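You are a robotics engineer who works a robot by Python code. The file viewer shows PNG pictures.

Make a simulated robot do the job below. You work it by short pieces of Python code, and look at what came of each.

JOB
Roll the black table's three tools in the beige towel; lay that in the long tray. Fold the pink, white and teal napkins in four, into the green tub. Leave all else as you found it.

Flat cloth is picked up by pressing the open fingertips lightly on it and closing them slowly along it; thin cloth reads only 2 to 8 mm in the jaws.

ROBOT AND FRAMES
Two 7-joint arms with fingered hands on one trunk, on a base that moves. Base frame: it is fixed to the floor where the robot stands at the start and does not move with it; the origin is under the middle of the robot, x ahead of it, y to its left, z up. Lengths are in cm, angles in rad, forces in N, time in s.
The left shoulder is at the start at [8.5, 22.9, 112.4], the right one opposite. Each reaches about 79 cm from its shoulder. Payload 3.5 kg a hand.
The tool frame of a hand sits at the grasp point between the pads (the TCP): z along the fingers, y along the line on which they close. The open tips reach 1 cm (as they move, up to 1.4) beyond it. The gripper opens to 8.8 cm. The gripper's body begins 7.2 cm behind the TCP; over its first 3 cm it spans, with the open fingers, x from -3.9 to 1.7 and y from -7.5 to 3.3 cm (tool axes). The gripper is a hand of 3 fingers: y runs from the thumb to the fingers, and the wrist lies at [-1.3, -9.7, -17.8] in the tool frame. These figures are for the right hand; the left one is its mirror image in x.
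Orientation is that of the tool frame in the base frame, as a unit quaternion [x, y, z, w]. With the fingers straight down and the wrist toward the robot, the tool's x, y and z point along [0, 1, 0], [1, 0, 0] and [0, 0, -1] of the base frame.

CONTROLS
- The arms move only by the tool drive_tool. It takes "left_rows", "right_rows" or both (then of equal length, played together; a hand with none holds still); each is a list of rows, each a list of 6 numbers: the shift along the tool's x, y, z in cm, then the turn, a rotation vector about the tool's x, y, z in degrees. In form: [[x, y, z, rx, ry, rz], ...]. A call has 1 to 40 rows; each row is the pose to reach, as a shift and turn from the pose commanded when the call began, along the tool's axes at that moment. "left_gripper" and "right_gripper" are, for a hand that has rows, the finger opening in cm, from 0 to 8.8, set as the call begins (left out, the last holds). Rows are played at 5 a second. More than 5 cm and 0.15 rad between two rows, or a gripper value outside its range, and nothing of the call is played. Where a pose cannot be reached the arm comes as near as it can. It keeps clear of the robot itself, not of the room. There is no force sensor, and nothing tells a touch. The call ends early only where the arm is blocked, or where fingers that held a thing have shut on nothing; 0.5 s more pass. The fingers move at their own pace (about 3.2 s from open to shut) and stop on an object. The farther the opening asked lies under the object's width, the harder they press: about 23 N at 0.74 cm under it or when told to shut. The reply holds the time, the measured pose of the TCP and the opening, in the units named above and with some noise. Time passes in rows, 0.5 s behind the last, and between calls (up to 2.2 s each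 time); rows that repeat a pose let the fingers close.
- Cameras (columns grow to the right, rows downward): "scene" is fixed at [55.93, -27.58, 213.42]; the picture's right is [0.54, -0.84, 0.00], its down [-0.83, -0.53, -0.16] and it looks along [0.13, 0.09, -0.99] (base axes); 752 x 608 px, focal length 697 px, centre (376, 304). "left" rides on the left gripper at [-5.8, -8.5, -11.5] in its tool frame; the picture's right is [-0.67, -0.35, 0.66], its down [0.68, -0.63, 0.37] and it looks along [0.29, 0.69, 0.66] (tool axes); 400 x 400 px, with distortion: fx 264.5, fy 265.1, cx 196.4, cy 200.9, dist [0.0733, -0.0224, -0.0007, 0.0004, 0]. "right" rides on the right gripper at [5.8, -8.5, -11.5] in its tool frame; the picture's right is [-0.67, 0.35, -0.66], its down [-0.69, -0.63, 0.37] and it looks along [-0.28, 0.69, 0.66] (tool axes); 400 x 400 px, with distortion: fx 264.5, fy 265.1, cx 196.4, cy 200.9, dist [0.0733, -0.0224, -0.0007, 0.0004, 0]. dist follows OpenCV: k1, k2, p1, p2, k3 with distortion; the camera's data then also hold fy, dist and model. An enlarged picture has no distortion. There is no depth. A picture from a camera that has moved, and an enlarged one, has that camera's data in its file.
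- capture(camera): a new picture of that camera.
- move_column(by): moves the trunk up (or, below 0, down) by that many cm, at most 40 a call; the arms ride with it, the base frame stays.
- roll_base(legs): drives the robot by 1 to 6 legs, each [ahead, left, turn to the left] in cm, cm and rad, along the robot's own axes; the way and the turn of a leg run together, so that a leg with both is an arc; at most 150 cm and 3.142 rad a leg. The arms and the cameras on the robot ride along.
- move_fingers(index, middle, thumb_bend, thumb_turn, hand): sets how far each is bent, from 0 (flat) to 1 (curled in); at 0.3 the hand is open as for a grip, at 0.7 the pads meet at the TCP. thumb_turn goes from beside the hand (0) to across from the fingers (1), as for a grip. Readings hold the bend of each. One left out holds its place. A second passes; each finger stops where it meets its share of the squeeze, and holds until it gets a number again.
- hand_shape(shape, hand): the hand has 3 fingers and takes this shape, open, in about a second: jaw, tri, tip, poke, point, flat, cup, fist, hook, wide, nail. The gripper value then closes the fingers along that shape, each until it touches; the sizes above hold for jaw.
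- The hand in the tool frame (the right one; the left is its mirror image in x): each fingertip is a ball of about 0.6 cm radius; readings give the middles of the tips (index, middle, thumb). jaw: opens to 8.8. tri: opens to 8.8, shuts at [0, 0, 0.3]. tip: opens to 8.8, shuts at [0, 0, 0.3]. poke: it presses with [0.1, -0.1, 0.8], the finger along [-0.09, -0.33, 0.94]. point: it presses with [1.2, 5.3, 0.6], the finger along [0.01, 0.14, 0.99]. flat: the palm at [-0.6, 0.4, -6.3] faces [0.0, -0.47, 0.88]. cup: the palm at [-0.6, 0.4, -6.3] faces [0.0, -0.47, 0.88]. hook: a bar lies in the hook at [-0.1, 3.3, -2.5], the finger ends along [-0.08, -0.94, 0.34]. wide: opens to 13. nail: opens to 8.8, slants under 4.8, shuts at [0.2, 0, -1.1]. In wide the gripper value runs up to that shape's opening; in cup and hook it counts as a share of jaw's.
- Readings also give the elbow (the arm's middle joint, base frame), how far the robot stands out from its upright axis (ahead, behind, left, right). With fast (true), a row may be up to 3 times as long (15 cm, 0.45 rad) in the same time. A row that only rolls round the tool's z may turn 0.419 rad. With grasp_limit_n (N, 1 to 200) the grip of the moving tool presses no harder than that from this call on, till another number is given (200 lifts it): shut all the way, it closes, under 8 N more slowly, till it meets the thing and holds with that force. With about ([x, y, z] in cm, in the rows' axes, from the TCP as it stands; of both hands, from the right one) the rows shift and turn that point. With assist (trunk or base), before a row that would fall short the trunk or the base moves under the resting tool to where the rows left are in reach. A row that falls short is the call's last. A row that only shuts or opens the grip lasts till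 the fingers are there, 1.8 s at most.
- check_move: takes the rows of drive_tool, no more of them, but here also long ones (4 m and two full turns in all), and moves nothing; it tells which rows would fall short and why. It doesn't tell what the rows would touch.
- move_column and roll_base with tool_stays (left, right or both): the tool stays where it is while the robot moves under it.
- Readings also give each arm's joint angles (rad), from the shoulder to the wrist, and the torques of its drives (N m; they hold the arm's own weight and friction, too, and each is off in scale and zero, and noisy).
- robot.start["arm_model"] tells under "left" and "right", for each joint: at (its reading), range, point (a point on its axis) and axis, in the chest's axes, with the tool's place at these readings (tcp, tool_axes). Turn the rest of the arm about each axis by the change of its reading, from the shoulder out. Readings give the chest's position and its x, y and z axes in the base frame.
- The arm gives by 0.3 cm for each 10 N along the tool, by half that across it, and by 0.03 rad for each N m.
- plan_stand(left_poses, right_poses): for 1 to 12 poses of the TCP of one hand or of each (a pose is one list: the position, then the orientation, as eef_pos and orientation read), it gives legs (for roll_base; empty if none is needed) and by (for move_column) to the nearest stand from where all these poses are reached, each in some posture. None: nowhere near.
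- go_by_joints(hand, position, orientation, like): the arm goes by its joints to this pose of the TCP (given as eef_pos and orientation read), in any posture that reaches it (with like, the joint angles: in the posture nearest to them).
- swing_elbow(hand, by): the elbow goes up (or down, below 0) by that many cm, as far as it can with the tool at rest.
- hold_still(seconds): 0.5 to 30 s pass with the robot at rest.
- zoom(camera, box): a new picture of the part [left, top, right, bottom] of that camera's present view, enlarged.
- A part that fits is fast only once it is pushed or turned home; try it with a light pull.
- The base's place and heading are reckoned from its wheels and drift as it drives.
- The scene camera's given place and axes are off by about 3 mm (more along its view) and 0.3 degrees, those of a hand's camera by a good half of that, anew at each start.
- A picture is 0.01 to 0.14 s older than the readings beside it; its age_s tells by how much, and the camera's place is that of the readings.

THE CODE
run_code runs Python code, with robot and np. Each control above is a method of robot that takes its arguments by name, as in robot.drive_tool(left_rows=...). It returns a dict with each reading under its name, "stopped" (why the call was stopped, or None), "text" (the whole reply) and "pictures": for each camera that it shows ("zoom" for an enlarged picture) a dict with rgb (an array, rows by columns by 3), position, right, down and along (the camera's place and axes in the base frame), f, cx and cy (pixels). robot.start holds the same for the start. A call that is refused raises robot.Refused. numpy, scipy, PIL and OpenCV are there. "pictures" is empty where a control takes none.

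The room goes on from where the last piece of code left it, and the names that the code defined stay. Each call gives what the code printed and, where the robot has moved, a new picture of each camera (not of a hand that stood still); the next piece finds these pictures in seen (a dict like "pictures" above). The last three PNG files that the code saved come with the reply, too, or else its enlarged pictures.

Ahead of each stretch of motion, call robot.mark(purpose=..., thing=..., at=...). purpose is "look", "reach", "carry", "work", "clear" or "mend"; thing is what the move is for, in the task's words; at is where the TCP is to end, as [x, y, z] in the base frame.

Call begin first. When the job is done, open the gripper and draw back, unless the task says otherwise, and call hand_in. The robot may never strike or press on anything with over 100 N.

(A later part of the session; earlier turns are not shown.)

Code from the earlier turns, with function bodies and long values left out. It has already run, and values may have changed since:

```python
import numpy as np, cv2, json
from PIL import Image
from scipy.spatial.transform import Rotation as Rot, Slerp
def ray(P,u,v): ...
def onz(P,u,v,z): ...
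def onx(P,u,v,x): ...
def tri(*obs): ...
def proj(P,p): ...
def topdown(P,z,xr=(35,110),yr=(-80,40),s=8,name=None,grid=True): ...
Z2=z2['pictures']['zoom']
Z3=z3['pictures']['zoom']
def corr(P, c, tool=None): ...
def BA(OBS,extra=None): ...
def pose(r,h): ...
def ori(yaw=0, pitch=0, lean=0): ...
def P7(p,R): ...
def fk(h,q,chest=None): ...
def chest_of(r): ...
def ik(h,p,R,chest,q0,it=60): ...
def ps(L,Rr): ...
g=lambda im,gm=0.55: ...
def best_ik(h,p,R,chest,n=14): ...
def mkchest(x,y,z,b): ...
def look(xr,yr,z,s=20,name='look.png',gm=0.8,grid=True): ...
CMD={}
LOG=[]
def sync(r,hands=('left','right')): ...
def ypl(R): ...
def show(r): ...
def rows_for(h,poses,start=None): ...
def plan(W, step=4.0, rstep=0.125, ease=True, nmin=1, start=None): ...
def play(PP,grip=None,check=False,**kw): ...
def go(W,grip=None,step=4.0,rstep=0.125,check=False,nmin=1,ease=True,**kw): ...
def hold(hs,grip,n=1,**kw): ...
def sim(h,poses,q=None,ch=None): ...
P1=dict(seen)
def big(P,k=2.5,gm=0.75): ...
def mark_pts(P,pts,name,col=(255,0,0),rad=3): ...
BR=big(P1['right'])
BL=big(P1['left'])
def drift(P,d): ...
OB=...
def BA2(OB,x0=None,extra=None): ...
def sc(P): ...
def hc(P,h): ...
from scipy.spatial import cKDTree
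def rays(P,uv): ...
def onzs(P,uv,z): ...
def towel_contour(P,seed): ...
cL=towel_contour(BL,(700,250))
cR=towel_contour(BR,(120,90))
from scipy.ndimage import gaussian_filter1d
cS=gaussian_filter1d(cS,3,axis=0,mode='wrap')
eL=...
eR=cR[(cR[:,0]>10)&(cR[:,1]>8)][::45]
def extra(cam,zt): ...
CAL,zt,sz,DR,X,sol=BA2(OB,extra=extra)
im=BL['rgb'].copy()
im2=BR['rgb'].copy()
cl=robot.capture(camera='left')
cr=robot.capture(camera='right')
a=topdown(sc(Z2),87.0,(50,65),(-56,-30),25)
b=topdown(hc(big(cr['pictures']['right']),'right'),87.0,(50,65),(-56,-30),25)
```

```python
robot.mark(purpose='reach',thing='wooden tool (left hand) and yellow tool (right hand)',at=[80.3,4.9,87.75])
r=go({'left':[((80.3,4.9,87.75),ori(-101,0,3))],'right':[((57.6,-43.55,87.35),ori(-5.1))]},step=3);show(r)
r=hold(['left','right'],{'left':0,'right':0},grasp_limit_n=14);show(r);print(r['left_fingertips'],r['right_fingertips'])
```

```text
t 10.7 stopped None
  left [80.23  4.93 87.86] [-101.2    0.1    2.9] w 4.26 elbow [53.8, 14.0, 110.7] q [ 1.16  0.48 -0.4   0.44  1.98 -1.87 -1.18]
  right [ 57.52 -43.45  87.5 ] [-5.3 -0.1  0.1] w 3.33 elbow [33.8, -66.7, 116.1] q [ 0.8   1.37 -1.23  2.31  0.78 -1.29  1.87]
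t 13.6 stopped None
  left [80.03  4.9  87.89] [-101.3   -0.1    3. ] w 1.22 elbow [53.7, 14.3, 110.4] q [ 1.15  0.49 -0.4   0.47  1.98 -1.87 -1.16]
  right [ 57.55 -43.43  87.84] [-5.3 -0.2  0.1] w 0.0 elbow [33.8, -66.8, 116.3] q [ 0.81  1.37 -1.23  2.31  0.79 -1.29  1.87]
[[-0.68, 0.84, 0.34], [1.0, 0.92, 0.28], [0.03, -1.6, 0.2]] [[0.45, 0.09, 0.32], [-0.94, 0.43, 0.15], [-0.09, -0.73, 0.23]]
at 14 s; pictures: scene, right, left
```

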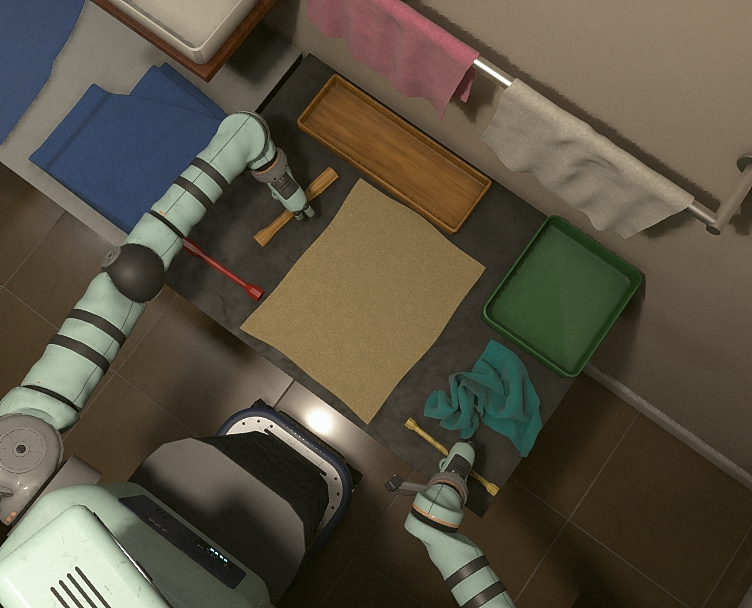

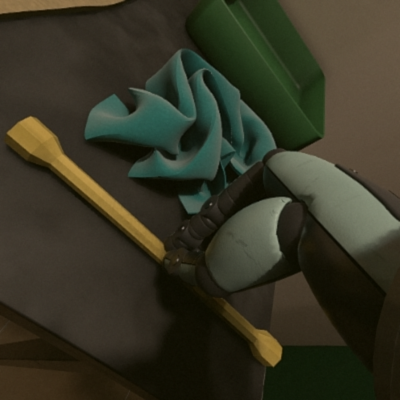

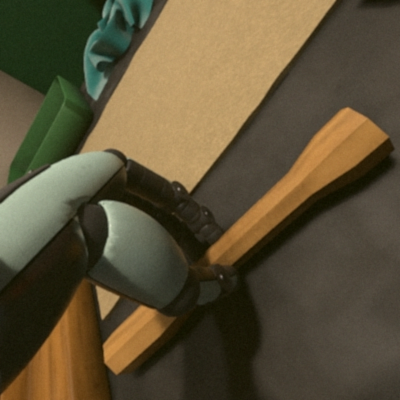

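```python
P2=dict(seen);r2=r
BR2=big(P2['right']);BL2=big(P2['left'])
Zy=robot.zoom(camera='scene',box=[390,400,510,505])['pictures']['zoom']
Zw=robot.zoom(camera='scene',box=[240,150,355,260])['pictures']['zoom']
ims=[]
for h,B in (('right',BR2),('left',BL2)):
    p,R=pose(r,h);T=p+R.apply(r[h+'_fingertips']);im=B['rgb'].copy()
    for (u,v),t in zip(proj(hc(B,h),T),T): cv2.circle(im,(int(u),int(v)),int(B['f']*0.6/np.linalg.norm(t-B['position'])),(0,255,0),1)
    for (u,v),t in zip(proj(B,T),T): cv2.circle(im,(int(u),int(v)),int(B['f']*0.6/np.linalg.norm(t-B['position'])),(255,0,0),1)
    ims.append(im)
Image.fromarray(ims[0]).save('r.png');Image.fromarray(ims[1]).save('l.png');Image.fromarray(np.hstack([Zy['rgb'],Zw['rgb']])).save('s.png')
```

```text
at 14 s; pictures: r.png, l.png, s.png
```

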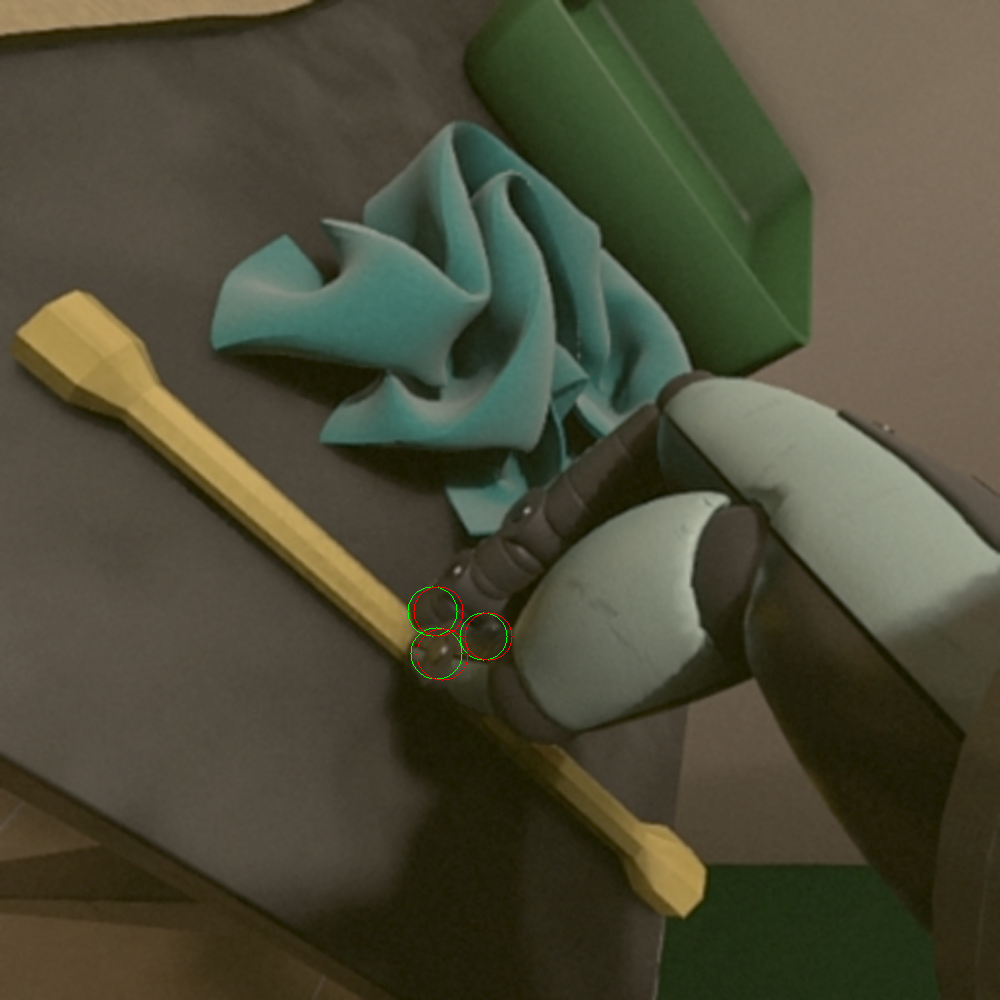

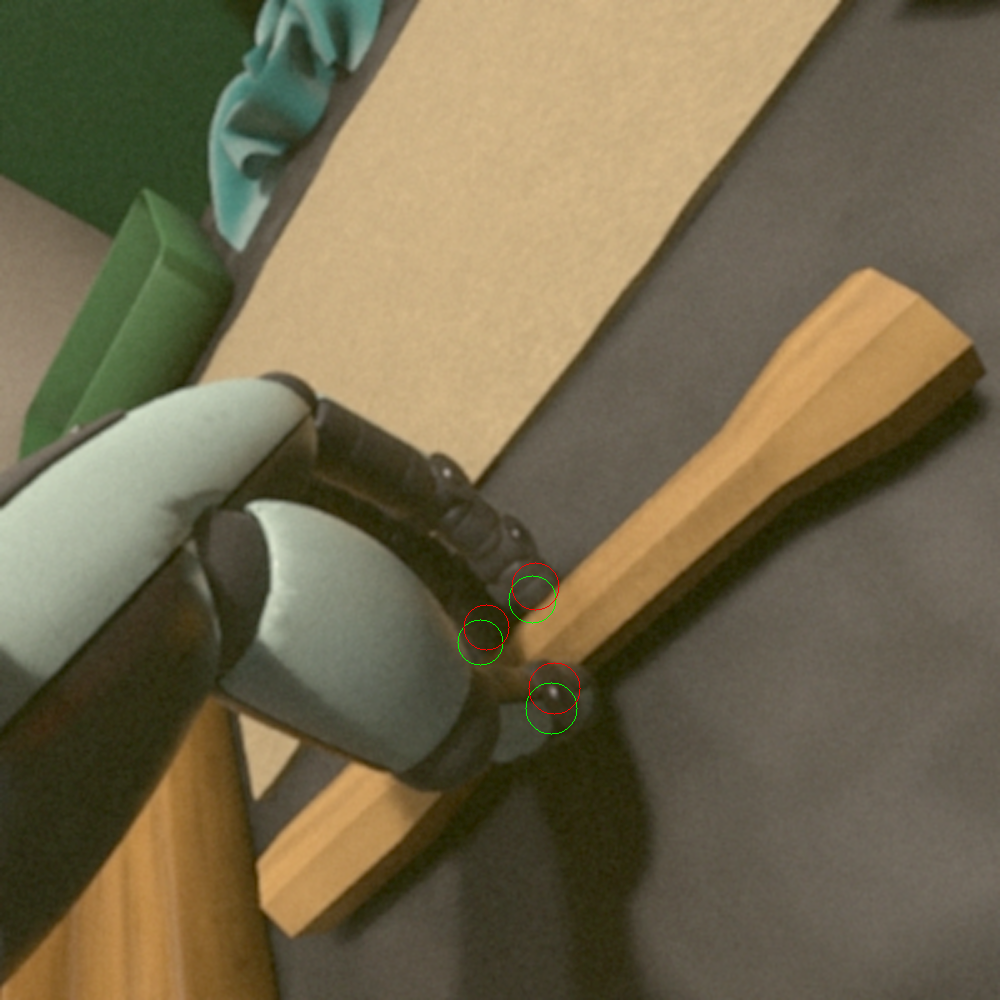

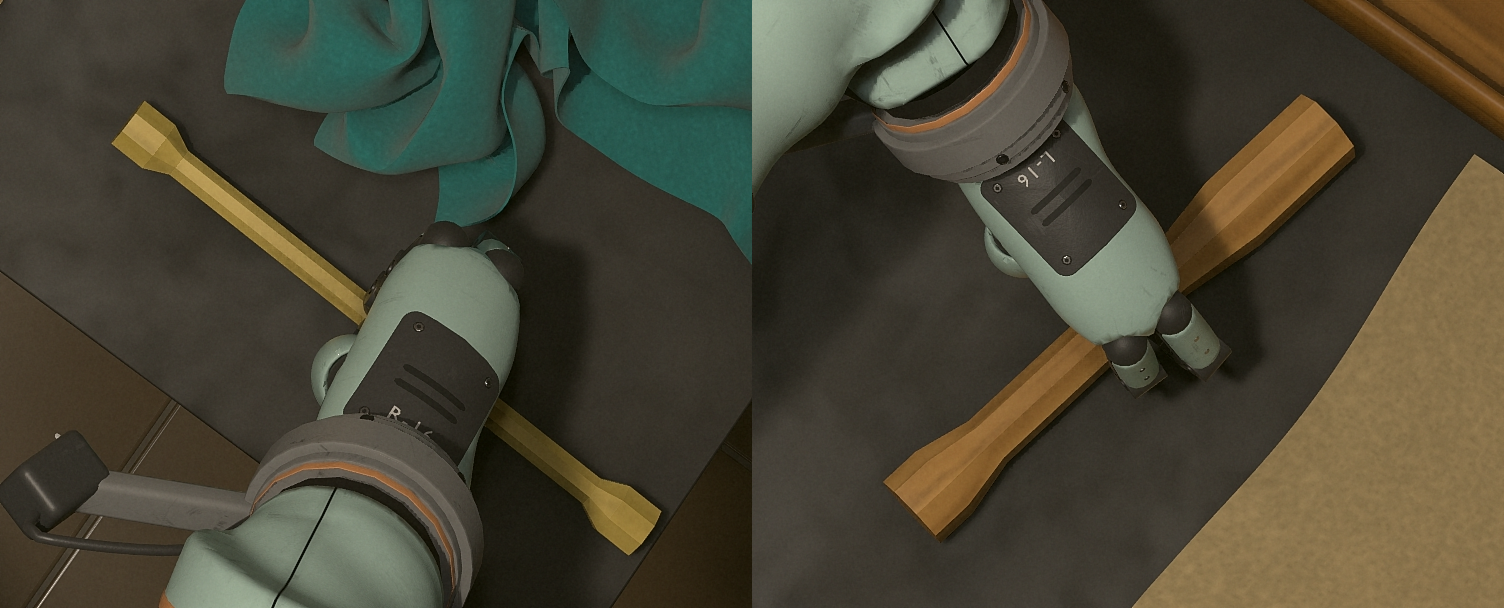

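```python
r1=LOG[0]
OB[15][1].append(('right',BR2,214,348,0,2));OB[16][1].append(('right',BR2,321,441,0,2));OB[17][1].append(('right',BR2,470,534,0,2));OB[18][1].append(('right',BR2,286,236,0,2))
OB[4]=(0,OB[4][1]+[('left',BL2,239,251,0,2.5)]);OB[2][1].append(('left',BL2,255,799,0,2.5))
cL2=towel_contour(BL2,(560,170))
eL2=cL2[((cL2[:,0]>490)&(cL2[:,0]<830)&(cL2[:,1]>10)&(cL2[:,1]<460))|((cL2[:,0]>215)&(cL2[:,0]<412)&(cL2[:,1]>10)&(cL2[:,1]<340))][::55]
def tipsof(r,h):
    p,R=pose(r,h);return p+R.apply(r[h+'_fingertips'])
def extra(cam,zt):
    C=onzs(cam('scene',Z3,1),cS,zt)[:,:2];tr=cKDTree(C);out=[]
    for h,P,e in (('left',BL,eL),('right',BR,eR),('left',BL2,eL2)):
        q=onzs(cam(h,P,0),e,zt)[:,:2];_,i=tr.query(q);t=C[(i+3)%len(C)]-C[i-3];t/=np.linalg.norm(t,axis=1)[:,None]
        d=q-C[i];out+=list((d[:,0]*t[:,1]-d[:,1]*t[:,0])/0.4)
    out+=list(((proj(cam('left',BL,0),tipsof(r1,'left')[:2])-[[506,539],[469,575]])/2.5).ravel())
    out+=list(((proj(cam('right',BR,0),tipsof(r1,'right')[:2])-[[469,546],[504,585]])/2.5).ravel())
    return out
print(proj(BL,tipsof(r1,'left')),proj(BR,tipsof(r1,'right')))
CAL,zt,sz,DR,X,sol=BA2(OB,extra=extra)
print(CAL,zt,sz,DR,np.sqrt(np.mean(sol.fun**2)));print(X);print(sol.fun[-60:].round(1))
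print('yellow',tri((sc(Zy),131,121),(hc(BR2,'right'),48,320)),tri((sc(Zy),643,531),(hc(BR2,'right'),690,893)))
print('wood',tri((sc(Zw),912-752,510),(hc(BL2,'left'),925,322)))
```

```text
[[501.795 536.393]
 [469.088 573.003]
 [581.332 735.936]] [[472.486 547.699]
 [508.824 582.537]
 [405.714 714.302]]
{'scene': array([ 0.127,  0.023, -0.376, -0.006,  0.008, -0.   ]), 'left': array([-0.058, -0.003,  0.615,  0.002,  0.002,  0.003]), 'right': array([ 0.171, -0.056,  0.038, -0.003, -0.003,  0.   ])} 86.46910776456494 0.10436921651506373 [-0.138  0.367  0.002] 0.47682420825837957
[[ 89.801 -30.92   86.432]
 [ 53.807 -27.959  86.467]
 [ 91.813  -1.728  86.421]
 [ 55.833   1.232  86.469]
 [ 79.148 -38.744  85.99 ]
 [ 94.794 -49.217 135.873]
 [ 95.197 -44.267 119.544]
 [ 98.002 -20.498 136.592]
 [ 96.661 -13.27  117.867]
 [ 98.851 -15.231 122.461]
 [ 58.508 -34.345  87.14 ]
 [ 63.223  18.841  87.948]
 [ 62.736   1.509  86.626]
 [ 89.851   3.09   87.402]
 [ 71.08    6.677  87.976]
 [ 60.569 -35.743  86.325]
 [ 60.772 -38.948  85.935]
 [ 60.596 -43.285  87.115]
 [ 65.569 -34.962  86.037]
 [ 58.618 -33.722  86.85 ]]
[-0.3  0.1 -0.9 -1.   0.  -0.1  0.4  0.2  0.4  0.1  0.4  0.2  0.4  0.4  0.3  1.  -0.   0.1  0.   0.   0.  -0.1 -0.1 -0.1  0.1  0.   0.1  0.3  0.3
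  0.2  0.2  0.4  0.3  0.3  0.3  0.3 -0.5  0.1 -0.4  0.7 -0.   0.1 -0.   0.4  0.4  0.4  0.1  0.2 -0.   0.3  0.3  0.2 -1.1  0.   0.1  0.8 -0.5  0.9
  0.1 -0.8]
yellow (array([ 58.18, -33.63,  86.78]), [0.08, 0.08]) (array([ 56.16, -53.5 ,  87.08]), [0.11, 0.11])
wood (array([70.88,  7.3 , 86.99]), [0.03, 0.03])
at 14 s; pictures: none, as the robot has not moved
```

```python
ZT=85.85
robot.mark(purpose='mend',thing='wooden tool and yellow tool: grip again, lower',at=[80.2,5.1,87.1])
TL=(np.array([80.25,5.0,87.1]),ori(-101,0,2));TR=(np.array([57.35,-43.55,86.8]),ori(-5.6))
def lerp(A,B,t): return (A[0]*(1-t)+B[0]*t,Slerp([0,1],Rot.concatenate([A[1],B[1]]))(t))
ts=[0,0,0.2,0.6,1]
r=play({'left':[lerp(CMD['left'],TL,t) for t in ts],'right':[lerp(CMD['right'],TR,t) for t in ts]},{'left':3.4,'right':2.6});show(r)
r=hold(['left','right'],{'left':0,'right':0},grasp_limit_n=14);show(r);print(r['left_fingertips'],r['right_fingertips'])
```

```text
t 16.3 stopped None
  left [80.1   4.97 87.21] [-101.4   -0.1    2.2] w 3.36 elbow [54.3, 13.0, 111.4] q [ 1.2   0.46 -0.4   0.34  1.97 -1.86 -1.23]
  right [ 57.27 -43.48  87.  ] [-5.3 -0.2  0.1] w 2.67 elbow [33.6, -66.7, 115.8] q [ 0.79  1.36 -1.24  2.3   0.76 -1.29  1.87]
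t 18.0 stopped None
  left [80.1   4.98 87.18] [-101.4   -0.     2.1] w 0.83 elbow [54.2, 13.0, 111.4] q [ 1.19  0.46 -0.4   0.34  1.97 -1.86 -1.23]
  right [ 57.26 -43.49  86.99] [-5.3 -0.1  0.1] w 0.48 elbow [33.6, -66.7, 115.8] q [ 0.79  1.36 -1.24  2.3   0.76 -1.29  1.87]
[[-0.54, 0.47, 0.22], [0.95, 0.56, 0.07], [-0.1, -0.17, -0.12]] [[0.6, 0.64, 0.35], [-0.94, 0.69, 0.26], [-0.1, -0.99, 0.19]]
at 18 s; pictures: scene, right, left
```

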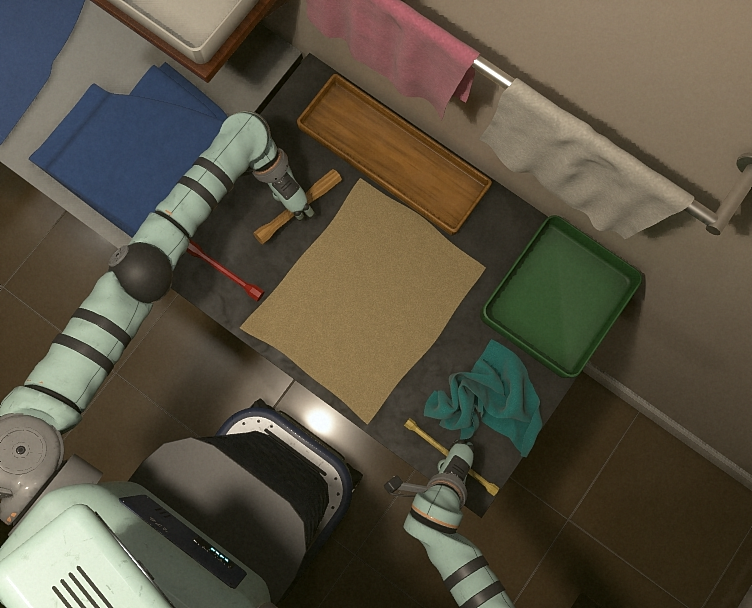

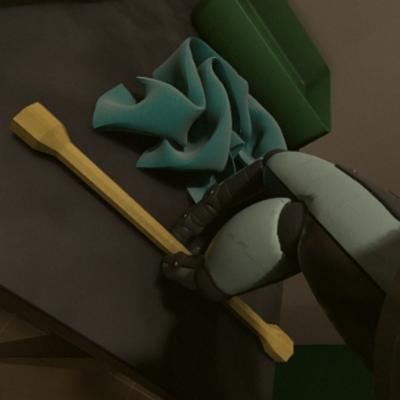

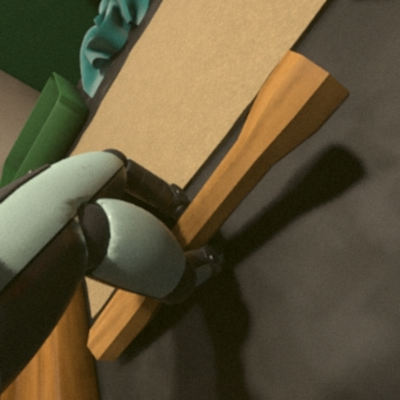

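```python
P3=dict(seen)
BR3=big(P3['right']);BL3=big(P3['left'])
Zy=robot.zoom(camera='scene',box=[390,400,510,505])['pictures']['zoom']
Zw=robot.zoom(camera='scene',box=[240,150,355,260])['pictures']['zoom']
Image.fromarray(BR3['rgb']).save('r.png');Image.fromarray(BL3['rgb']).save('l.png');Image.fromarray(np.hstack([Zy['rgb'],Zw['rgb']])).save('s.png')
```

```text
at 18 s; pictures: r.png, l.png, s.png
```

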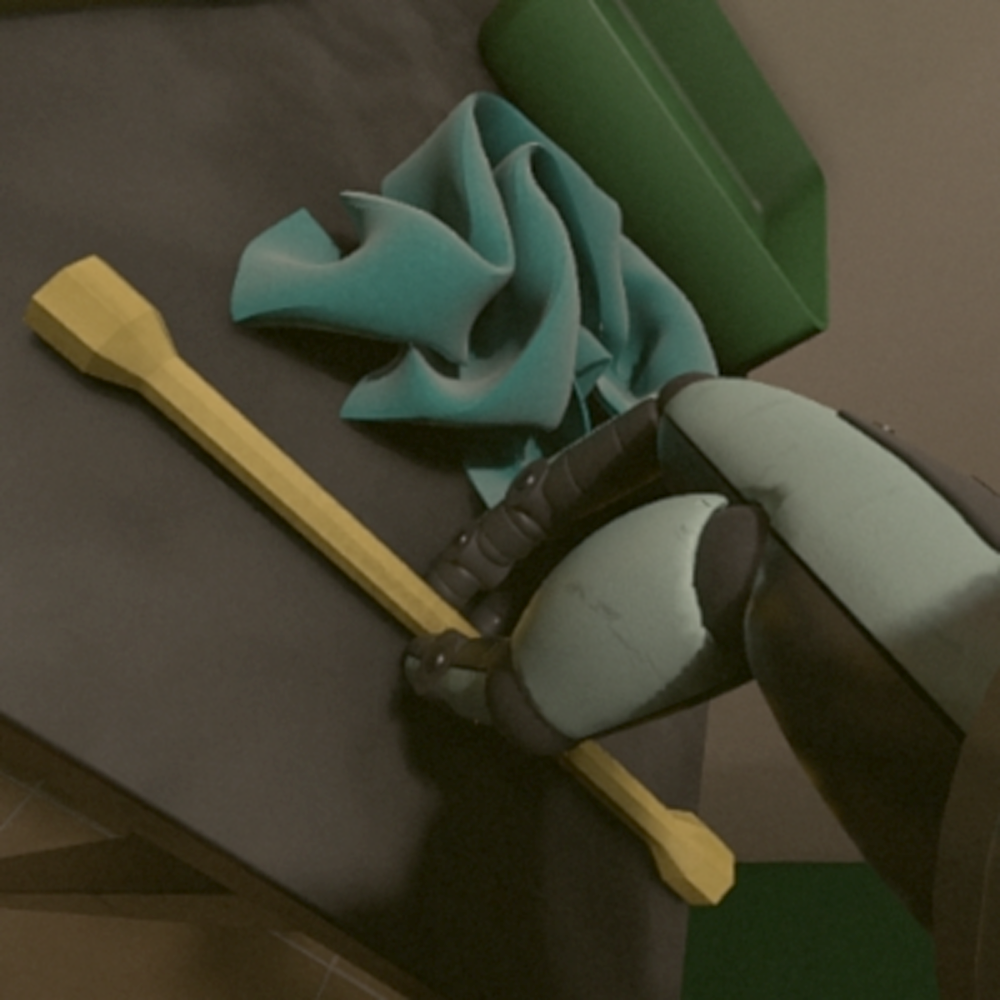

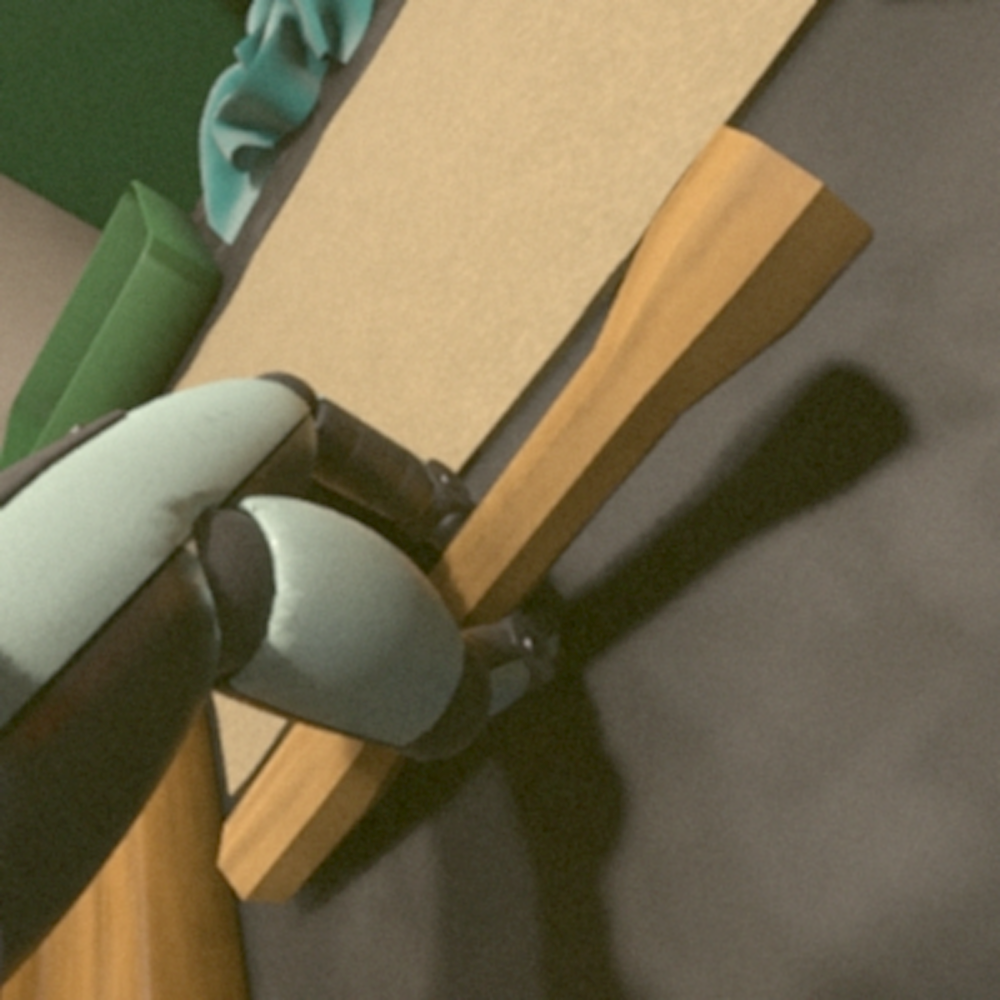

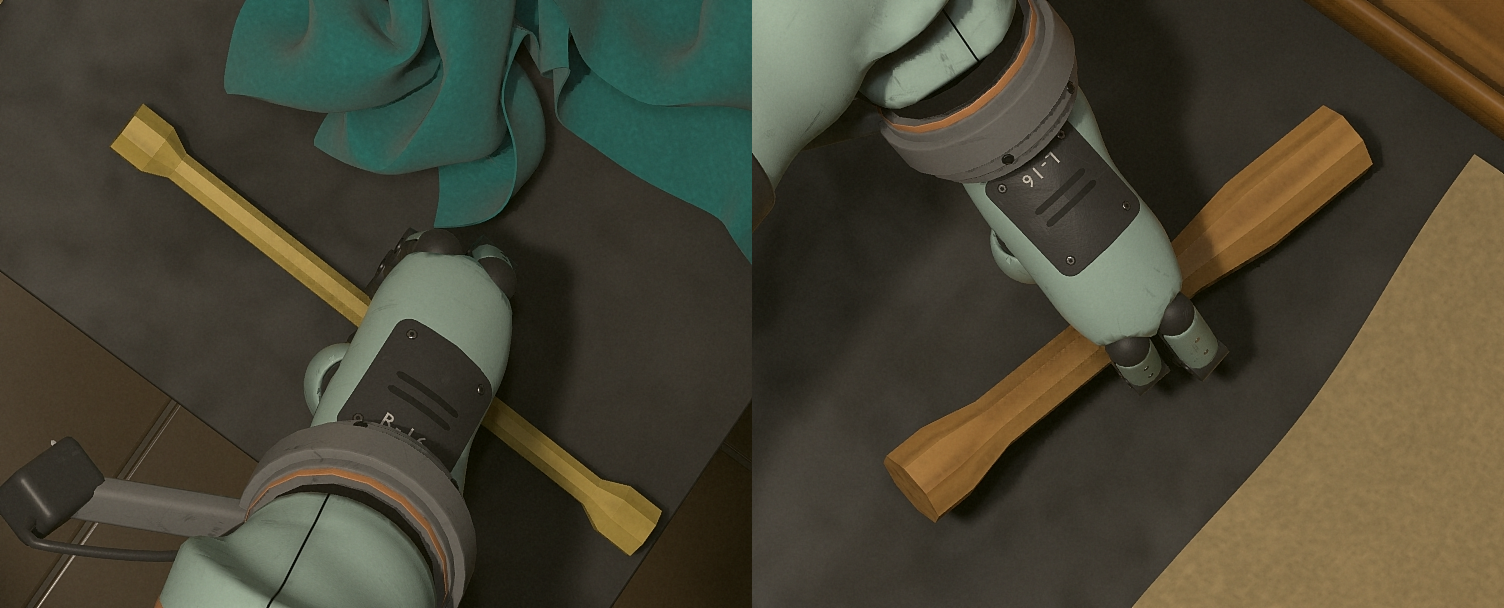

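```python
ya=tri((sc(Zy),128,124),(hc(BR3,'right'),62,287));yb=tri((sc(Zy),643,531),(hc(BR3,'right'),716,880))
wa=tri((sc(Zw),911-752,489),(hc(BL3,'left'),797,185));wb=tri((sc(Zw),1346-752,139),(hc(BL3,'left'),258,868))
print(ya,yb,wa,wb)
for h,a,b in (('right',ya[0],yb[0]),('left',wa[0],wb[0])):
    p,R=pose(r,h);print(h,R.inv().apply(a-p),R.inv().apply(b-p),np.linalg.norm(a-b))
```

```text
(array([ 58.06, -33.62,  86.77]), [0.06, 0.06]) (array([ 56.17, -53.51,  87.04]), [0.09, 0.09]) (array([71.12,  6.77, 90.34]), [0.11, 0.11]) (array([89.83,  2.28, 87.29]), [0.24, 0.24])
right [ 9.901 -0.11   0.234] [-10.078  -0.165  -0.065] 19.981418868538842
left [-9.036  0.016 -3.489] [10.069  0.73   0.255] 19.481445018273153
at 18 s; pictures: none, as the robot has not moved
```

```python
robot.mark(purpose='carry',thing='wooden tool onto the beige towel',at=[66.3,-15.1,87.5])
W={'left':[((78.5,3.5,92),ori(-92,0,3)),((70,-8,93.5),ori(-38,0,5)),((66.3,-15.0,90.3),ori(-2.5,0,6))]}
r=go(W,step=3.5);show(r);print(r['left_fingertips'])
```

```text
t 22.4 stopped None
  left [ 66.06 -14.91  90.42] [-2.9 -0.   5.8] w 0.0 elbow [45.3, 9.5, 97.6] q [ 0.74  0.22 -0.76  1.82  0.84 -2.24  1.71]
  right [ 57.27 -43.53  86.98] [-5.3 -0.1  0.1] w 0.46 elbow [33.7, -66.7, 115.8] q [ 0.79  1.36 -1.24  2.3   0.76 -1.29  1.87]
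[[-0.19, 0.33, 0.29], [0.93, 0.33, 0.27], [0.34, -0.08, 0.11]]
at 22 s; pictures: scene, left
```

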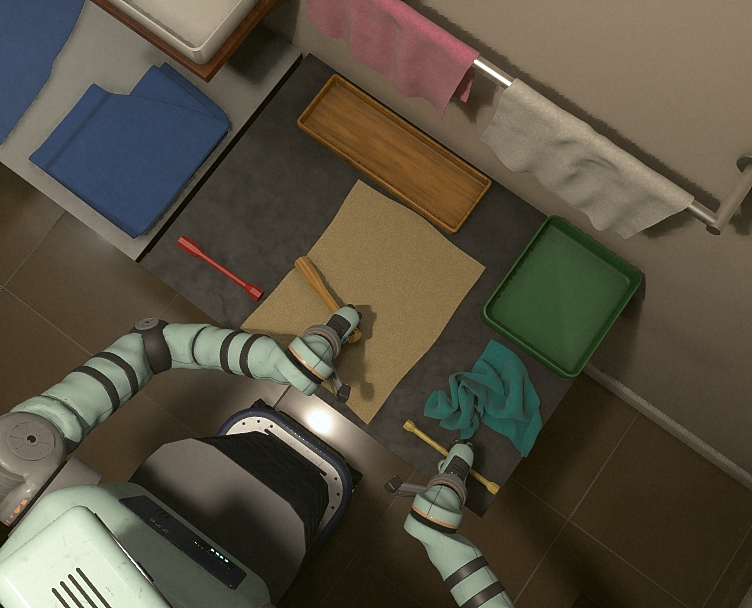

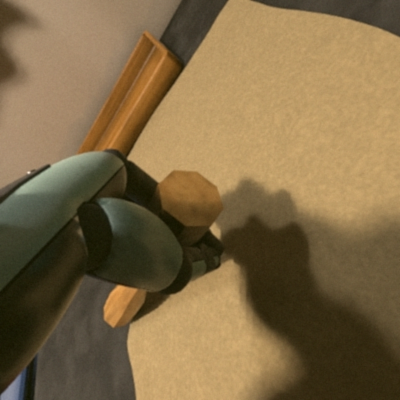

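```python
P4=dict(seen);BL4=big(P4['left'])
Zw=robot.zoom(camera='scene',box=[270,235,390,365])['pictures']['zoom']
Image.fromarray(BL4['rgb']).save('l.png');Image.fromarray(g(Zw['rgb'],.8)).save('s.png')
```

```text
at 22 s; pictures: l.png, s.png
```

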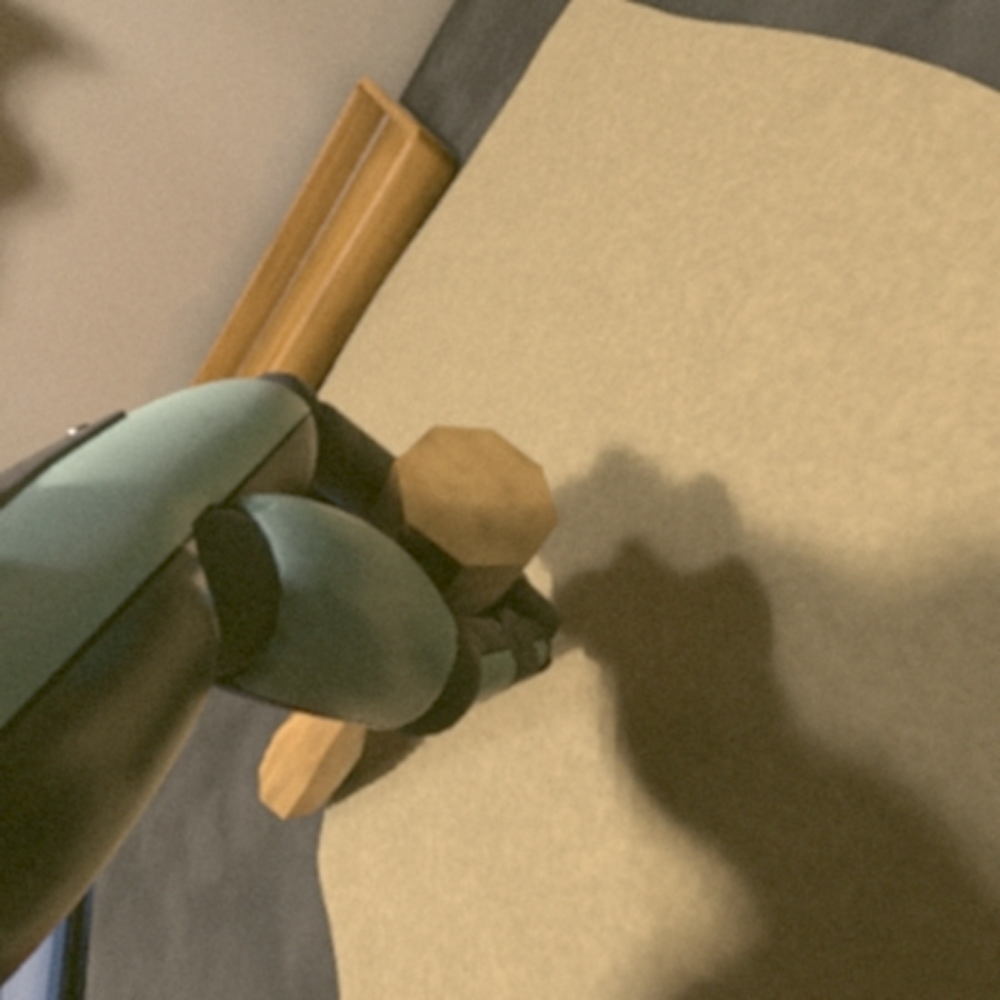

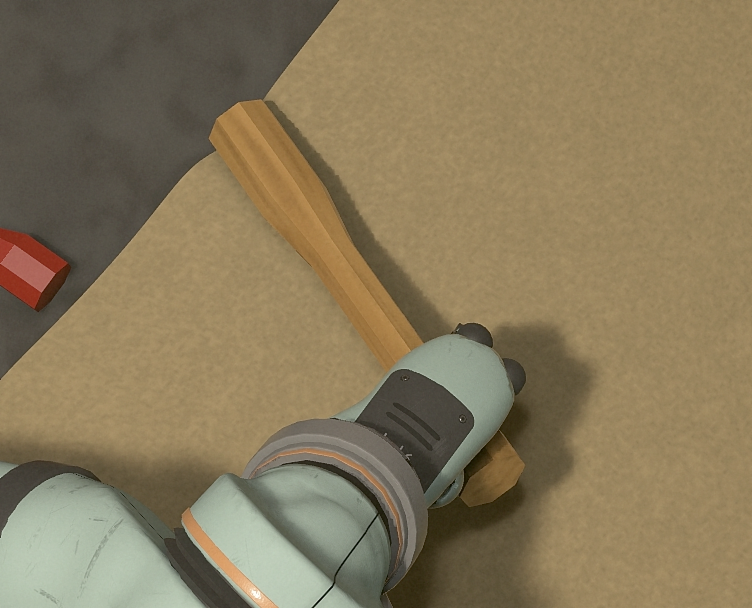

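```python
wa=tri((sc(Zw),496,487),(hc(BL4,'left'),476,497));wb=tri((sc(Zw),238,118),(hc(BL4,'left'),296,783))
print(wa,wb,np.linalg.norm(wa[0]-wb[0]))
p,R=pose(r,'left');print(R.inv().apply(wa[0]-p),R.inv().apply(wb[0]-p))
_=look((52,80),(-25,5),86.5,24,'a.png')
```

```text
(array([ 64.81, -18.22,  94.95]), [0.2, 0.2]) (array([72.2 , -1.19, 87.24]), [0.05, 0.05]) 20.10166908492924
[-2.891 -1.079 -4.85 ] [13.619  5.432  4.59 ]
at 22 s; pictures: a.png
```

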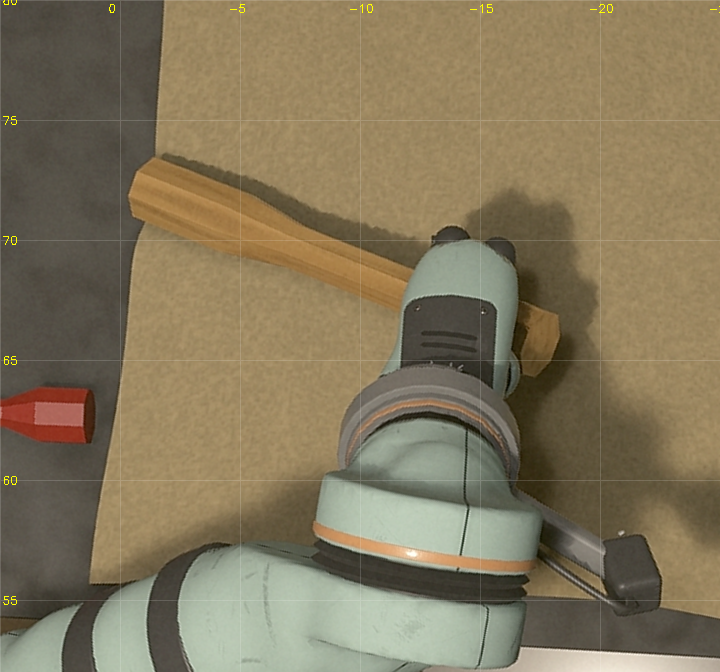

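```python
robot.mark(purpose='mend',thing='wooden tool: set it down on the towel',at=[66.4,-14.6,87.6])
r=go({'left':[((66.4,-14.7,87.55),ori(-20,0,4))]},step=1.5)
r=hold(['left'],{'left':4.2});show(r)
_=look((52,80),(-25,5),87.5,24,'a.png')
```

```text
t 25.5 stopped None
  left [ 66.12 -14.58  87.69] [-20.    0.    3.8] w 4.14 elbow [45.9, 14.6, 98.8] q [ 0.75  0.4  -0.84  1.85  0.83 -1.8   1.37]
  right [ 57.26 -43.53  86.99] [-5.3 -0.2  0.1] w 0.39 elbow [33.7, -66.7, 115.8] q [ 0.79  1.36 -1.24  2.3   0.76 -1.29  1.87]
at 26 s; pictures: scene, left, a.png
```

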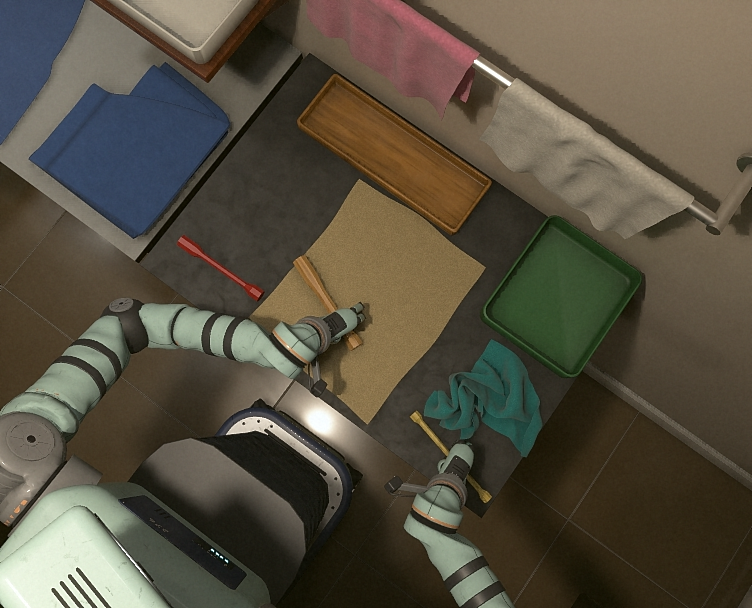

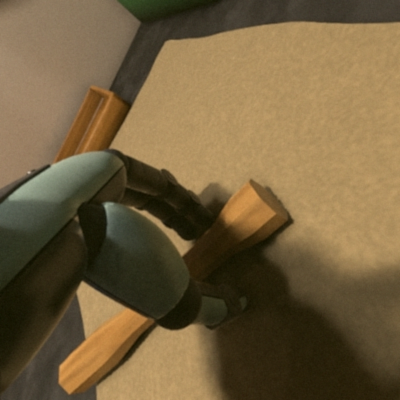

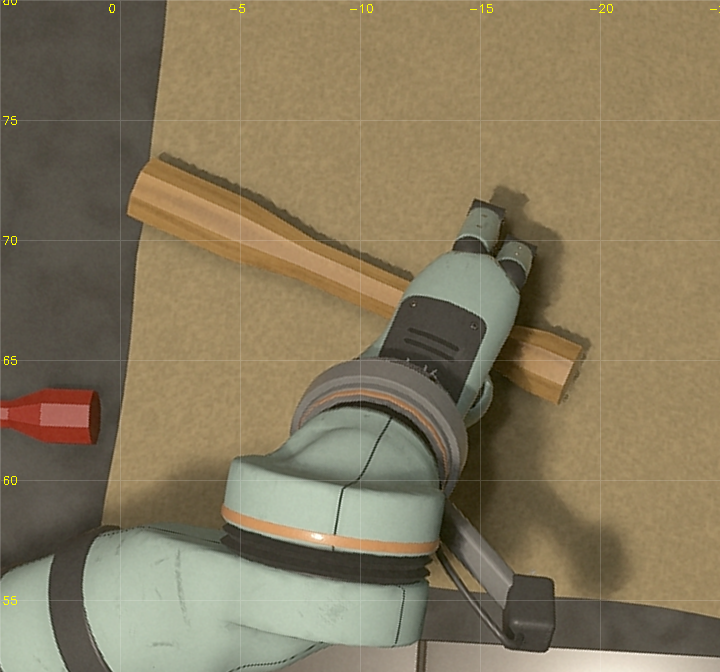

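```python
print(r['right_fingertips'],r['right_bend'],r['left_bend'])
cr=robot.capture(camera='right')['pictures']['right'];BR5=big(cr)
Zy=robot.zoom(camera='scene',box=[390,400,510,515])['pictures']['zoom']
Image.fromarray(BR5['rgb']).save('r.png');Image.fromarray(Zy['rgb']).save('s.png')
BL5=big(seen['left']);Image.fromarray(BL5['rgb']).save('l.png')
for x in LOG[-5:]: print(x['time_s'],x['right_fingertips'],x['right_gripper_width'])
```

```text
[[0.49, 0.67, 0.32], [-0.9, 0.47, 0.23], [0.27, -0.9, 0.19]] [0.69, 0.71, 0.67, 1.0] [0.51, 0.51, 0.5, 1.0]
16.3 [[0.48, 1.91, 0.27], [-0.91, 1.87, 0.36], [-0.01, -2.01, 0.2]] 2.67
18.0 [[0.6, 0.64, 0.35], [-0.94, 0.69, 0.26], [-0.1, -0.99, 0.19]] 0.48
22.4 [[0.77, 0.65, 0.27], [-0.94, 0.69, 0.26], [0.08, -0.95, 0.14]] 0.46
23.6 [[0.77, 0.65, 0.27], [-0.94, 0.69, 0.26], [0.08, -0.95, 0.14]] 0.46
25.5 [[0.49, 0.67, 0.32], [-0.9, 0.47, 0.23], [0.27, -0.9, 0.19]] 0.39
at 26 s; pictures: r.png, s.png, l.png
```

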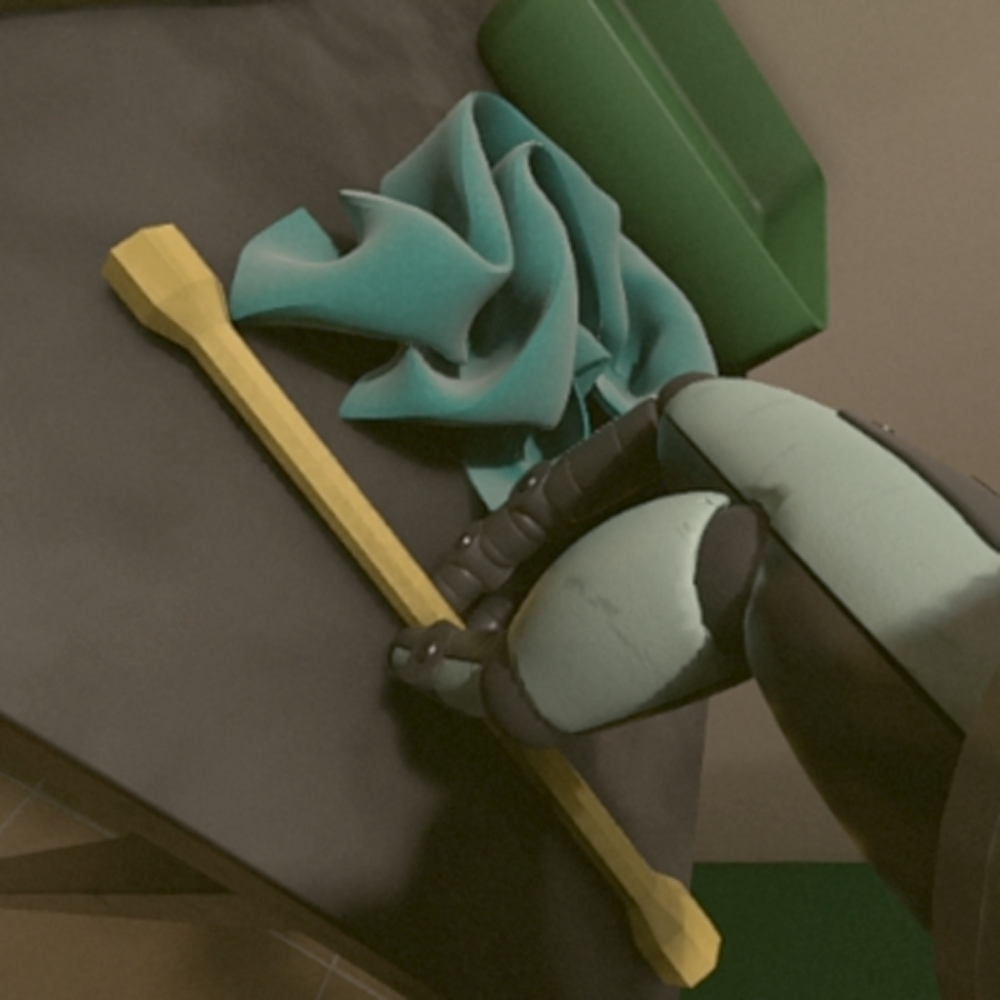

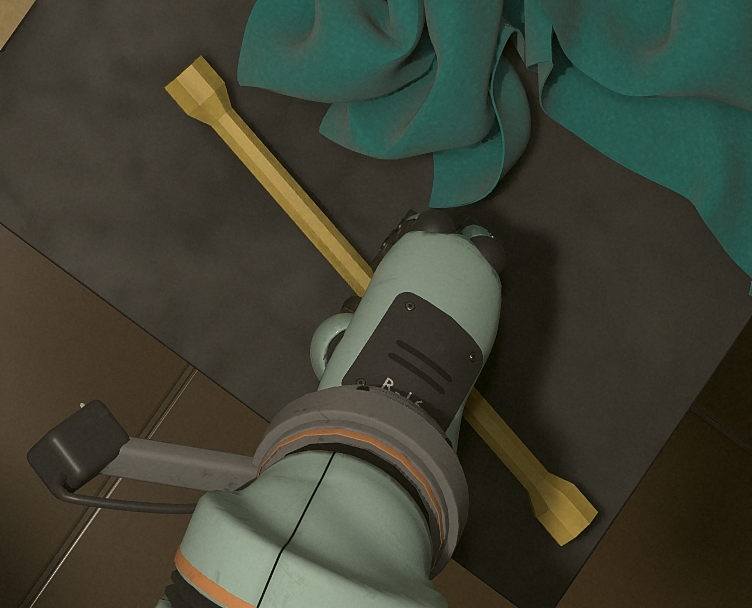

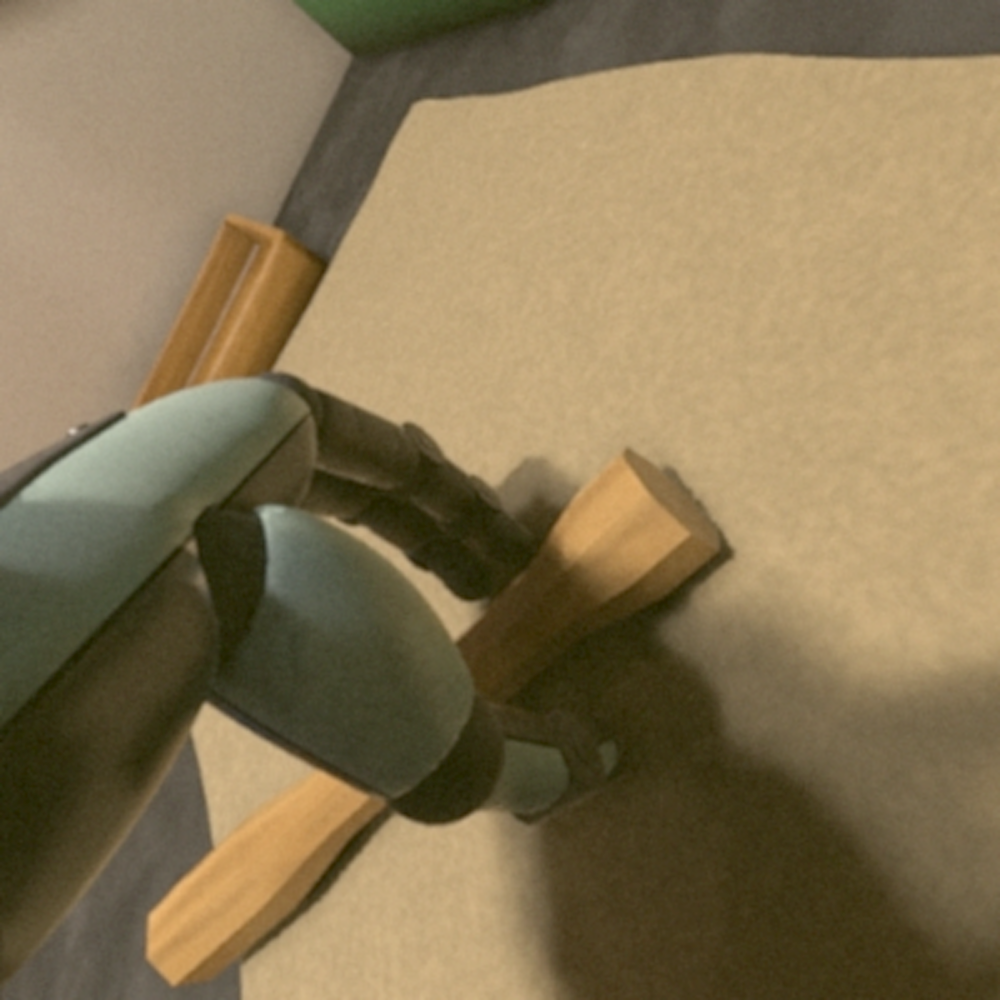

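```python
Zs=sc(robot.zoom(camera='scene',box=[270,235,390,365])['pictures']['zoom'])
u,v=proj(Zs,[64.45,-18.75,87.5])[0];wa=tri((Zs,u,v),(hc(BL5,'left'),677,499))
u,v=proj(Zs,[72.2,-1.1,87.5])[0];wb=tri((Zs,u,v),(hc(BL5,'left'),172,945))
print(wa,wb)
A=np.array([64.45,-18.75]);B=np.array([72.2,-1.1]);d=(B-A)/np.linalg.norm(B-A);gp=(A+B)/2+0.6*d;yw=np.degrees(np.arctan2(d[1],d[0]))-90
za=(wa[0][2]+wb[0][2])/2;print(gp,yw,za)
```

```text
(array([ 64.47, -18.69,  87.4 ]), [0.06, 0.06]) (array([72.01, -1.16, 88.22]), [0.13, 0.13])
[68.566 -9.376] -23.70596494415682 87.81
at 26 s; pictures: 055_zoom.png
```

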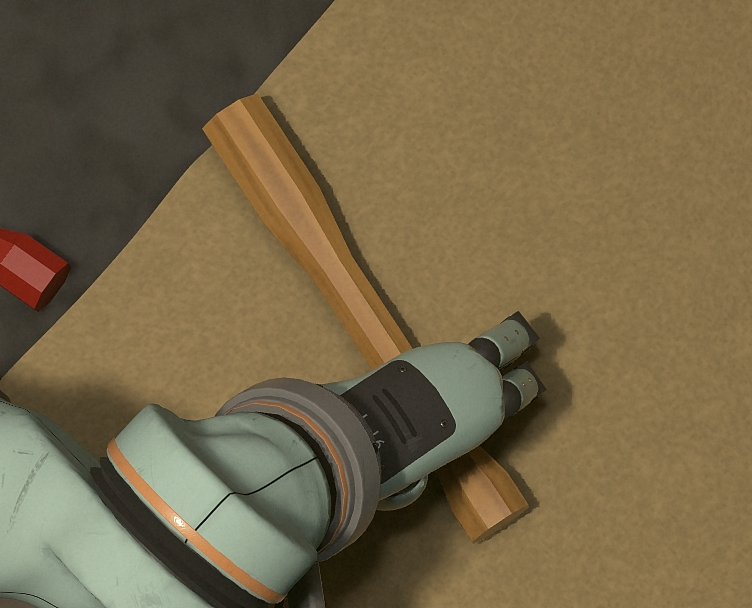

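```python
robot.mark(purpose='mend',thing='wooden tool: grip at its balance point',at=[68.7,-9.4,87.8])
PP=plan({'left':[((68.72,-9.42,87.78),ori(-23.5,0,0))]},step=2.5);PP['right']=[CMD['right']]*len(PP['left'])
r=play(PP,{'left':3.6,'right':0.3},grasp_limit_n=7)
r=hold(['left'],{'left':1.25});show(r);print(r['left_fingertips'],r['right_fingertips'])
```

```text
t 28.5 stopped None
  left [68.42 -9.3  87.9 ] [-23.6  -0.2   0. ] w 1.61 elbow [45.3, 20.1, 100.6] q [ 0.72  0.59 -0.77  1.87  0.93 -1.57  1.17]
  right [ 57.26 -43.48  87.01] [-5.3 -0.1  0.1] w 0.41 elbow [33.7, -66.7, 115.8] q [ 0.79  1.36 -1.24  2.3   0.76 -1.29  1.87]
[[-0.46, 1.29, 0.32], [0.92, 1.3, 0.35], [0.02, -1.29, 0.21]] [[0.37, 0.72, 0.31], [-0.98, 0.58, 0.29], [0.22, -1.08, 0.3]]
at 29 s; pictures: scene, left
```

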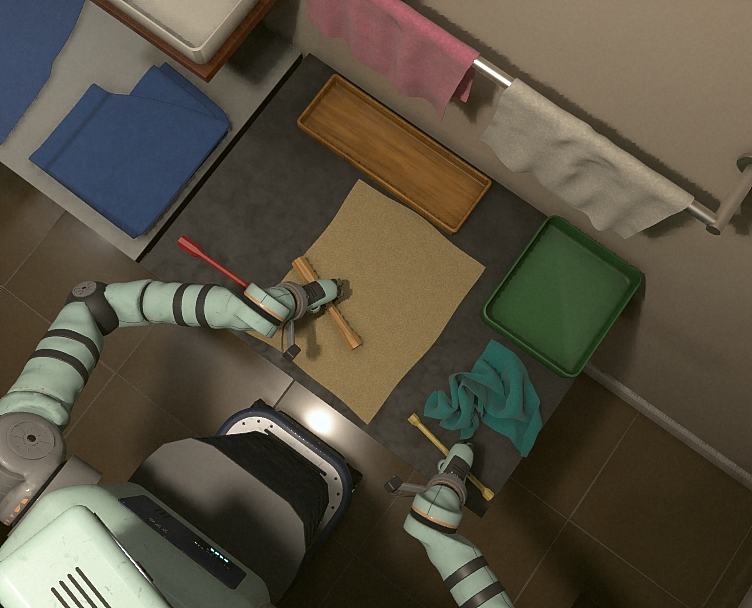

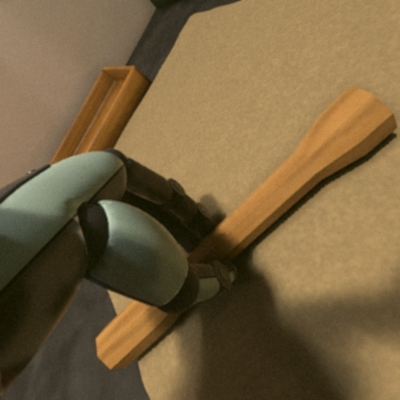

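```python
robot.mark(purpose='carry',thing='wooden tool onto the beige towel',at=[66.8,-14.0,87.8])
r=go({'left':[((68.6,-9.8,89.2),ori(-22)),((67.2,-13.2,89.2),ori(-7)),((66.8,-14.05,87.8),ori(-4.2))]},step=1.6,rstep=.07);show(r)
print(r['left_fingertips'])
```

```text
t 30.6 stopped None
  left [ 66.53 -13.99  87.94] [-4.7 -0.3 -0.1] w 1.63 elbow [45.3, 13.4, 98.0] q [ 0.73  0.35 -0.81  1.84  0.81 -1.96  1.66]
  right [ 57.26 -43.52  86.99] [-5.3 -0.1  0.1] w 0.53 elbow [33.7, -66.7, 115.8] q [ 0.79  1.36 -1.24  2.3   0.76 -1.29  1.87]
[[-0.46, 1.29, 0.32], [0.92, 1.3, 0.35], [0.02, -1.29, 0.21]]
at 31 s; pictures: scene, left
```

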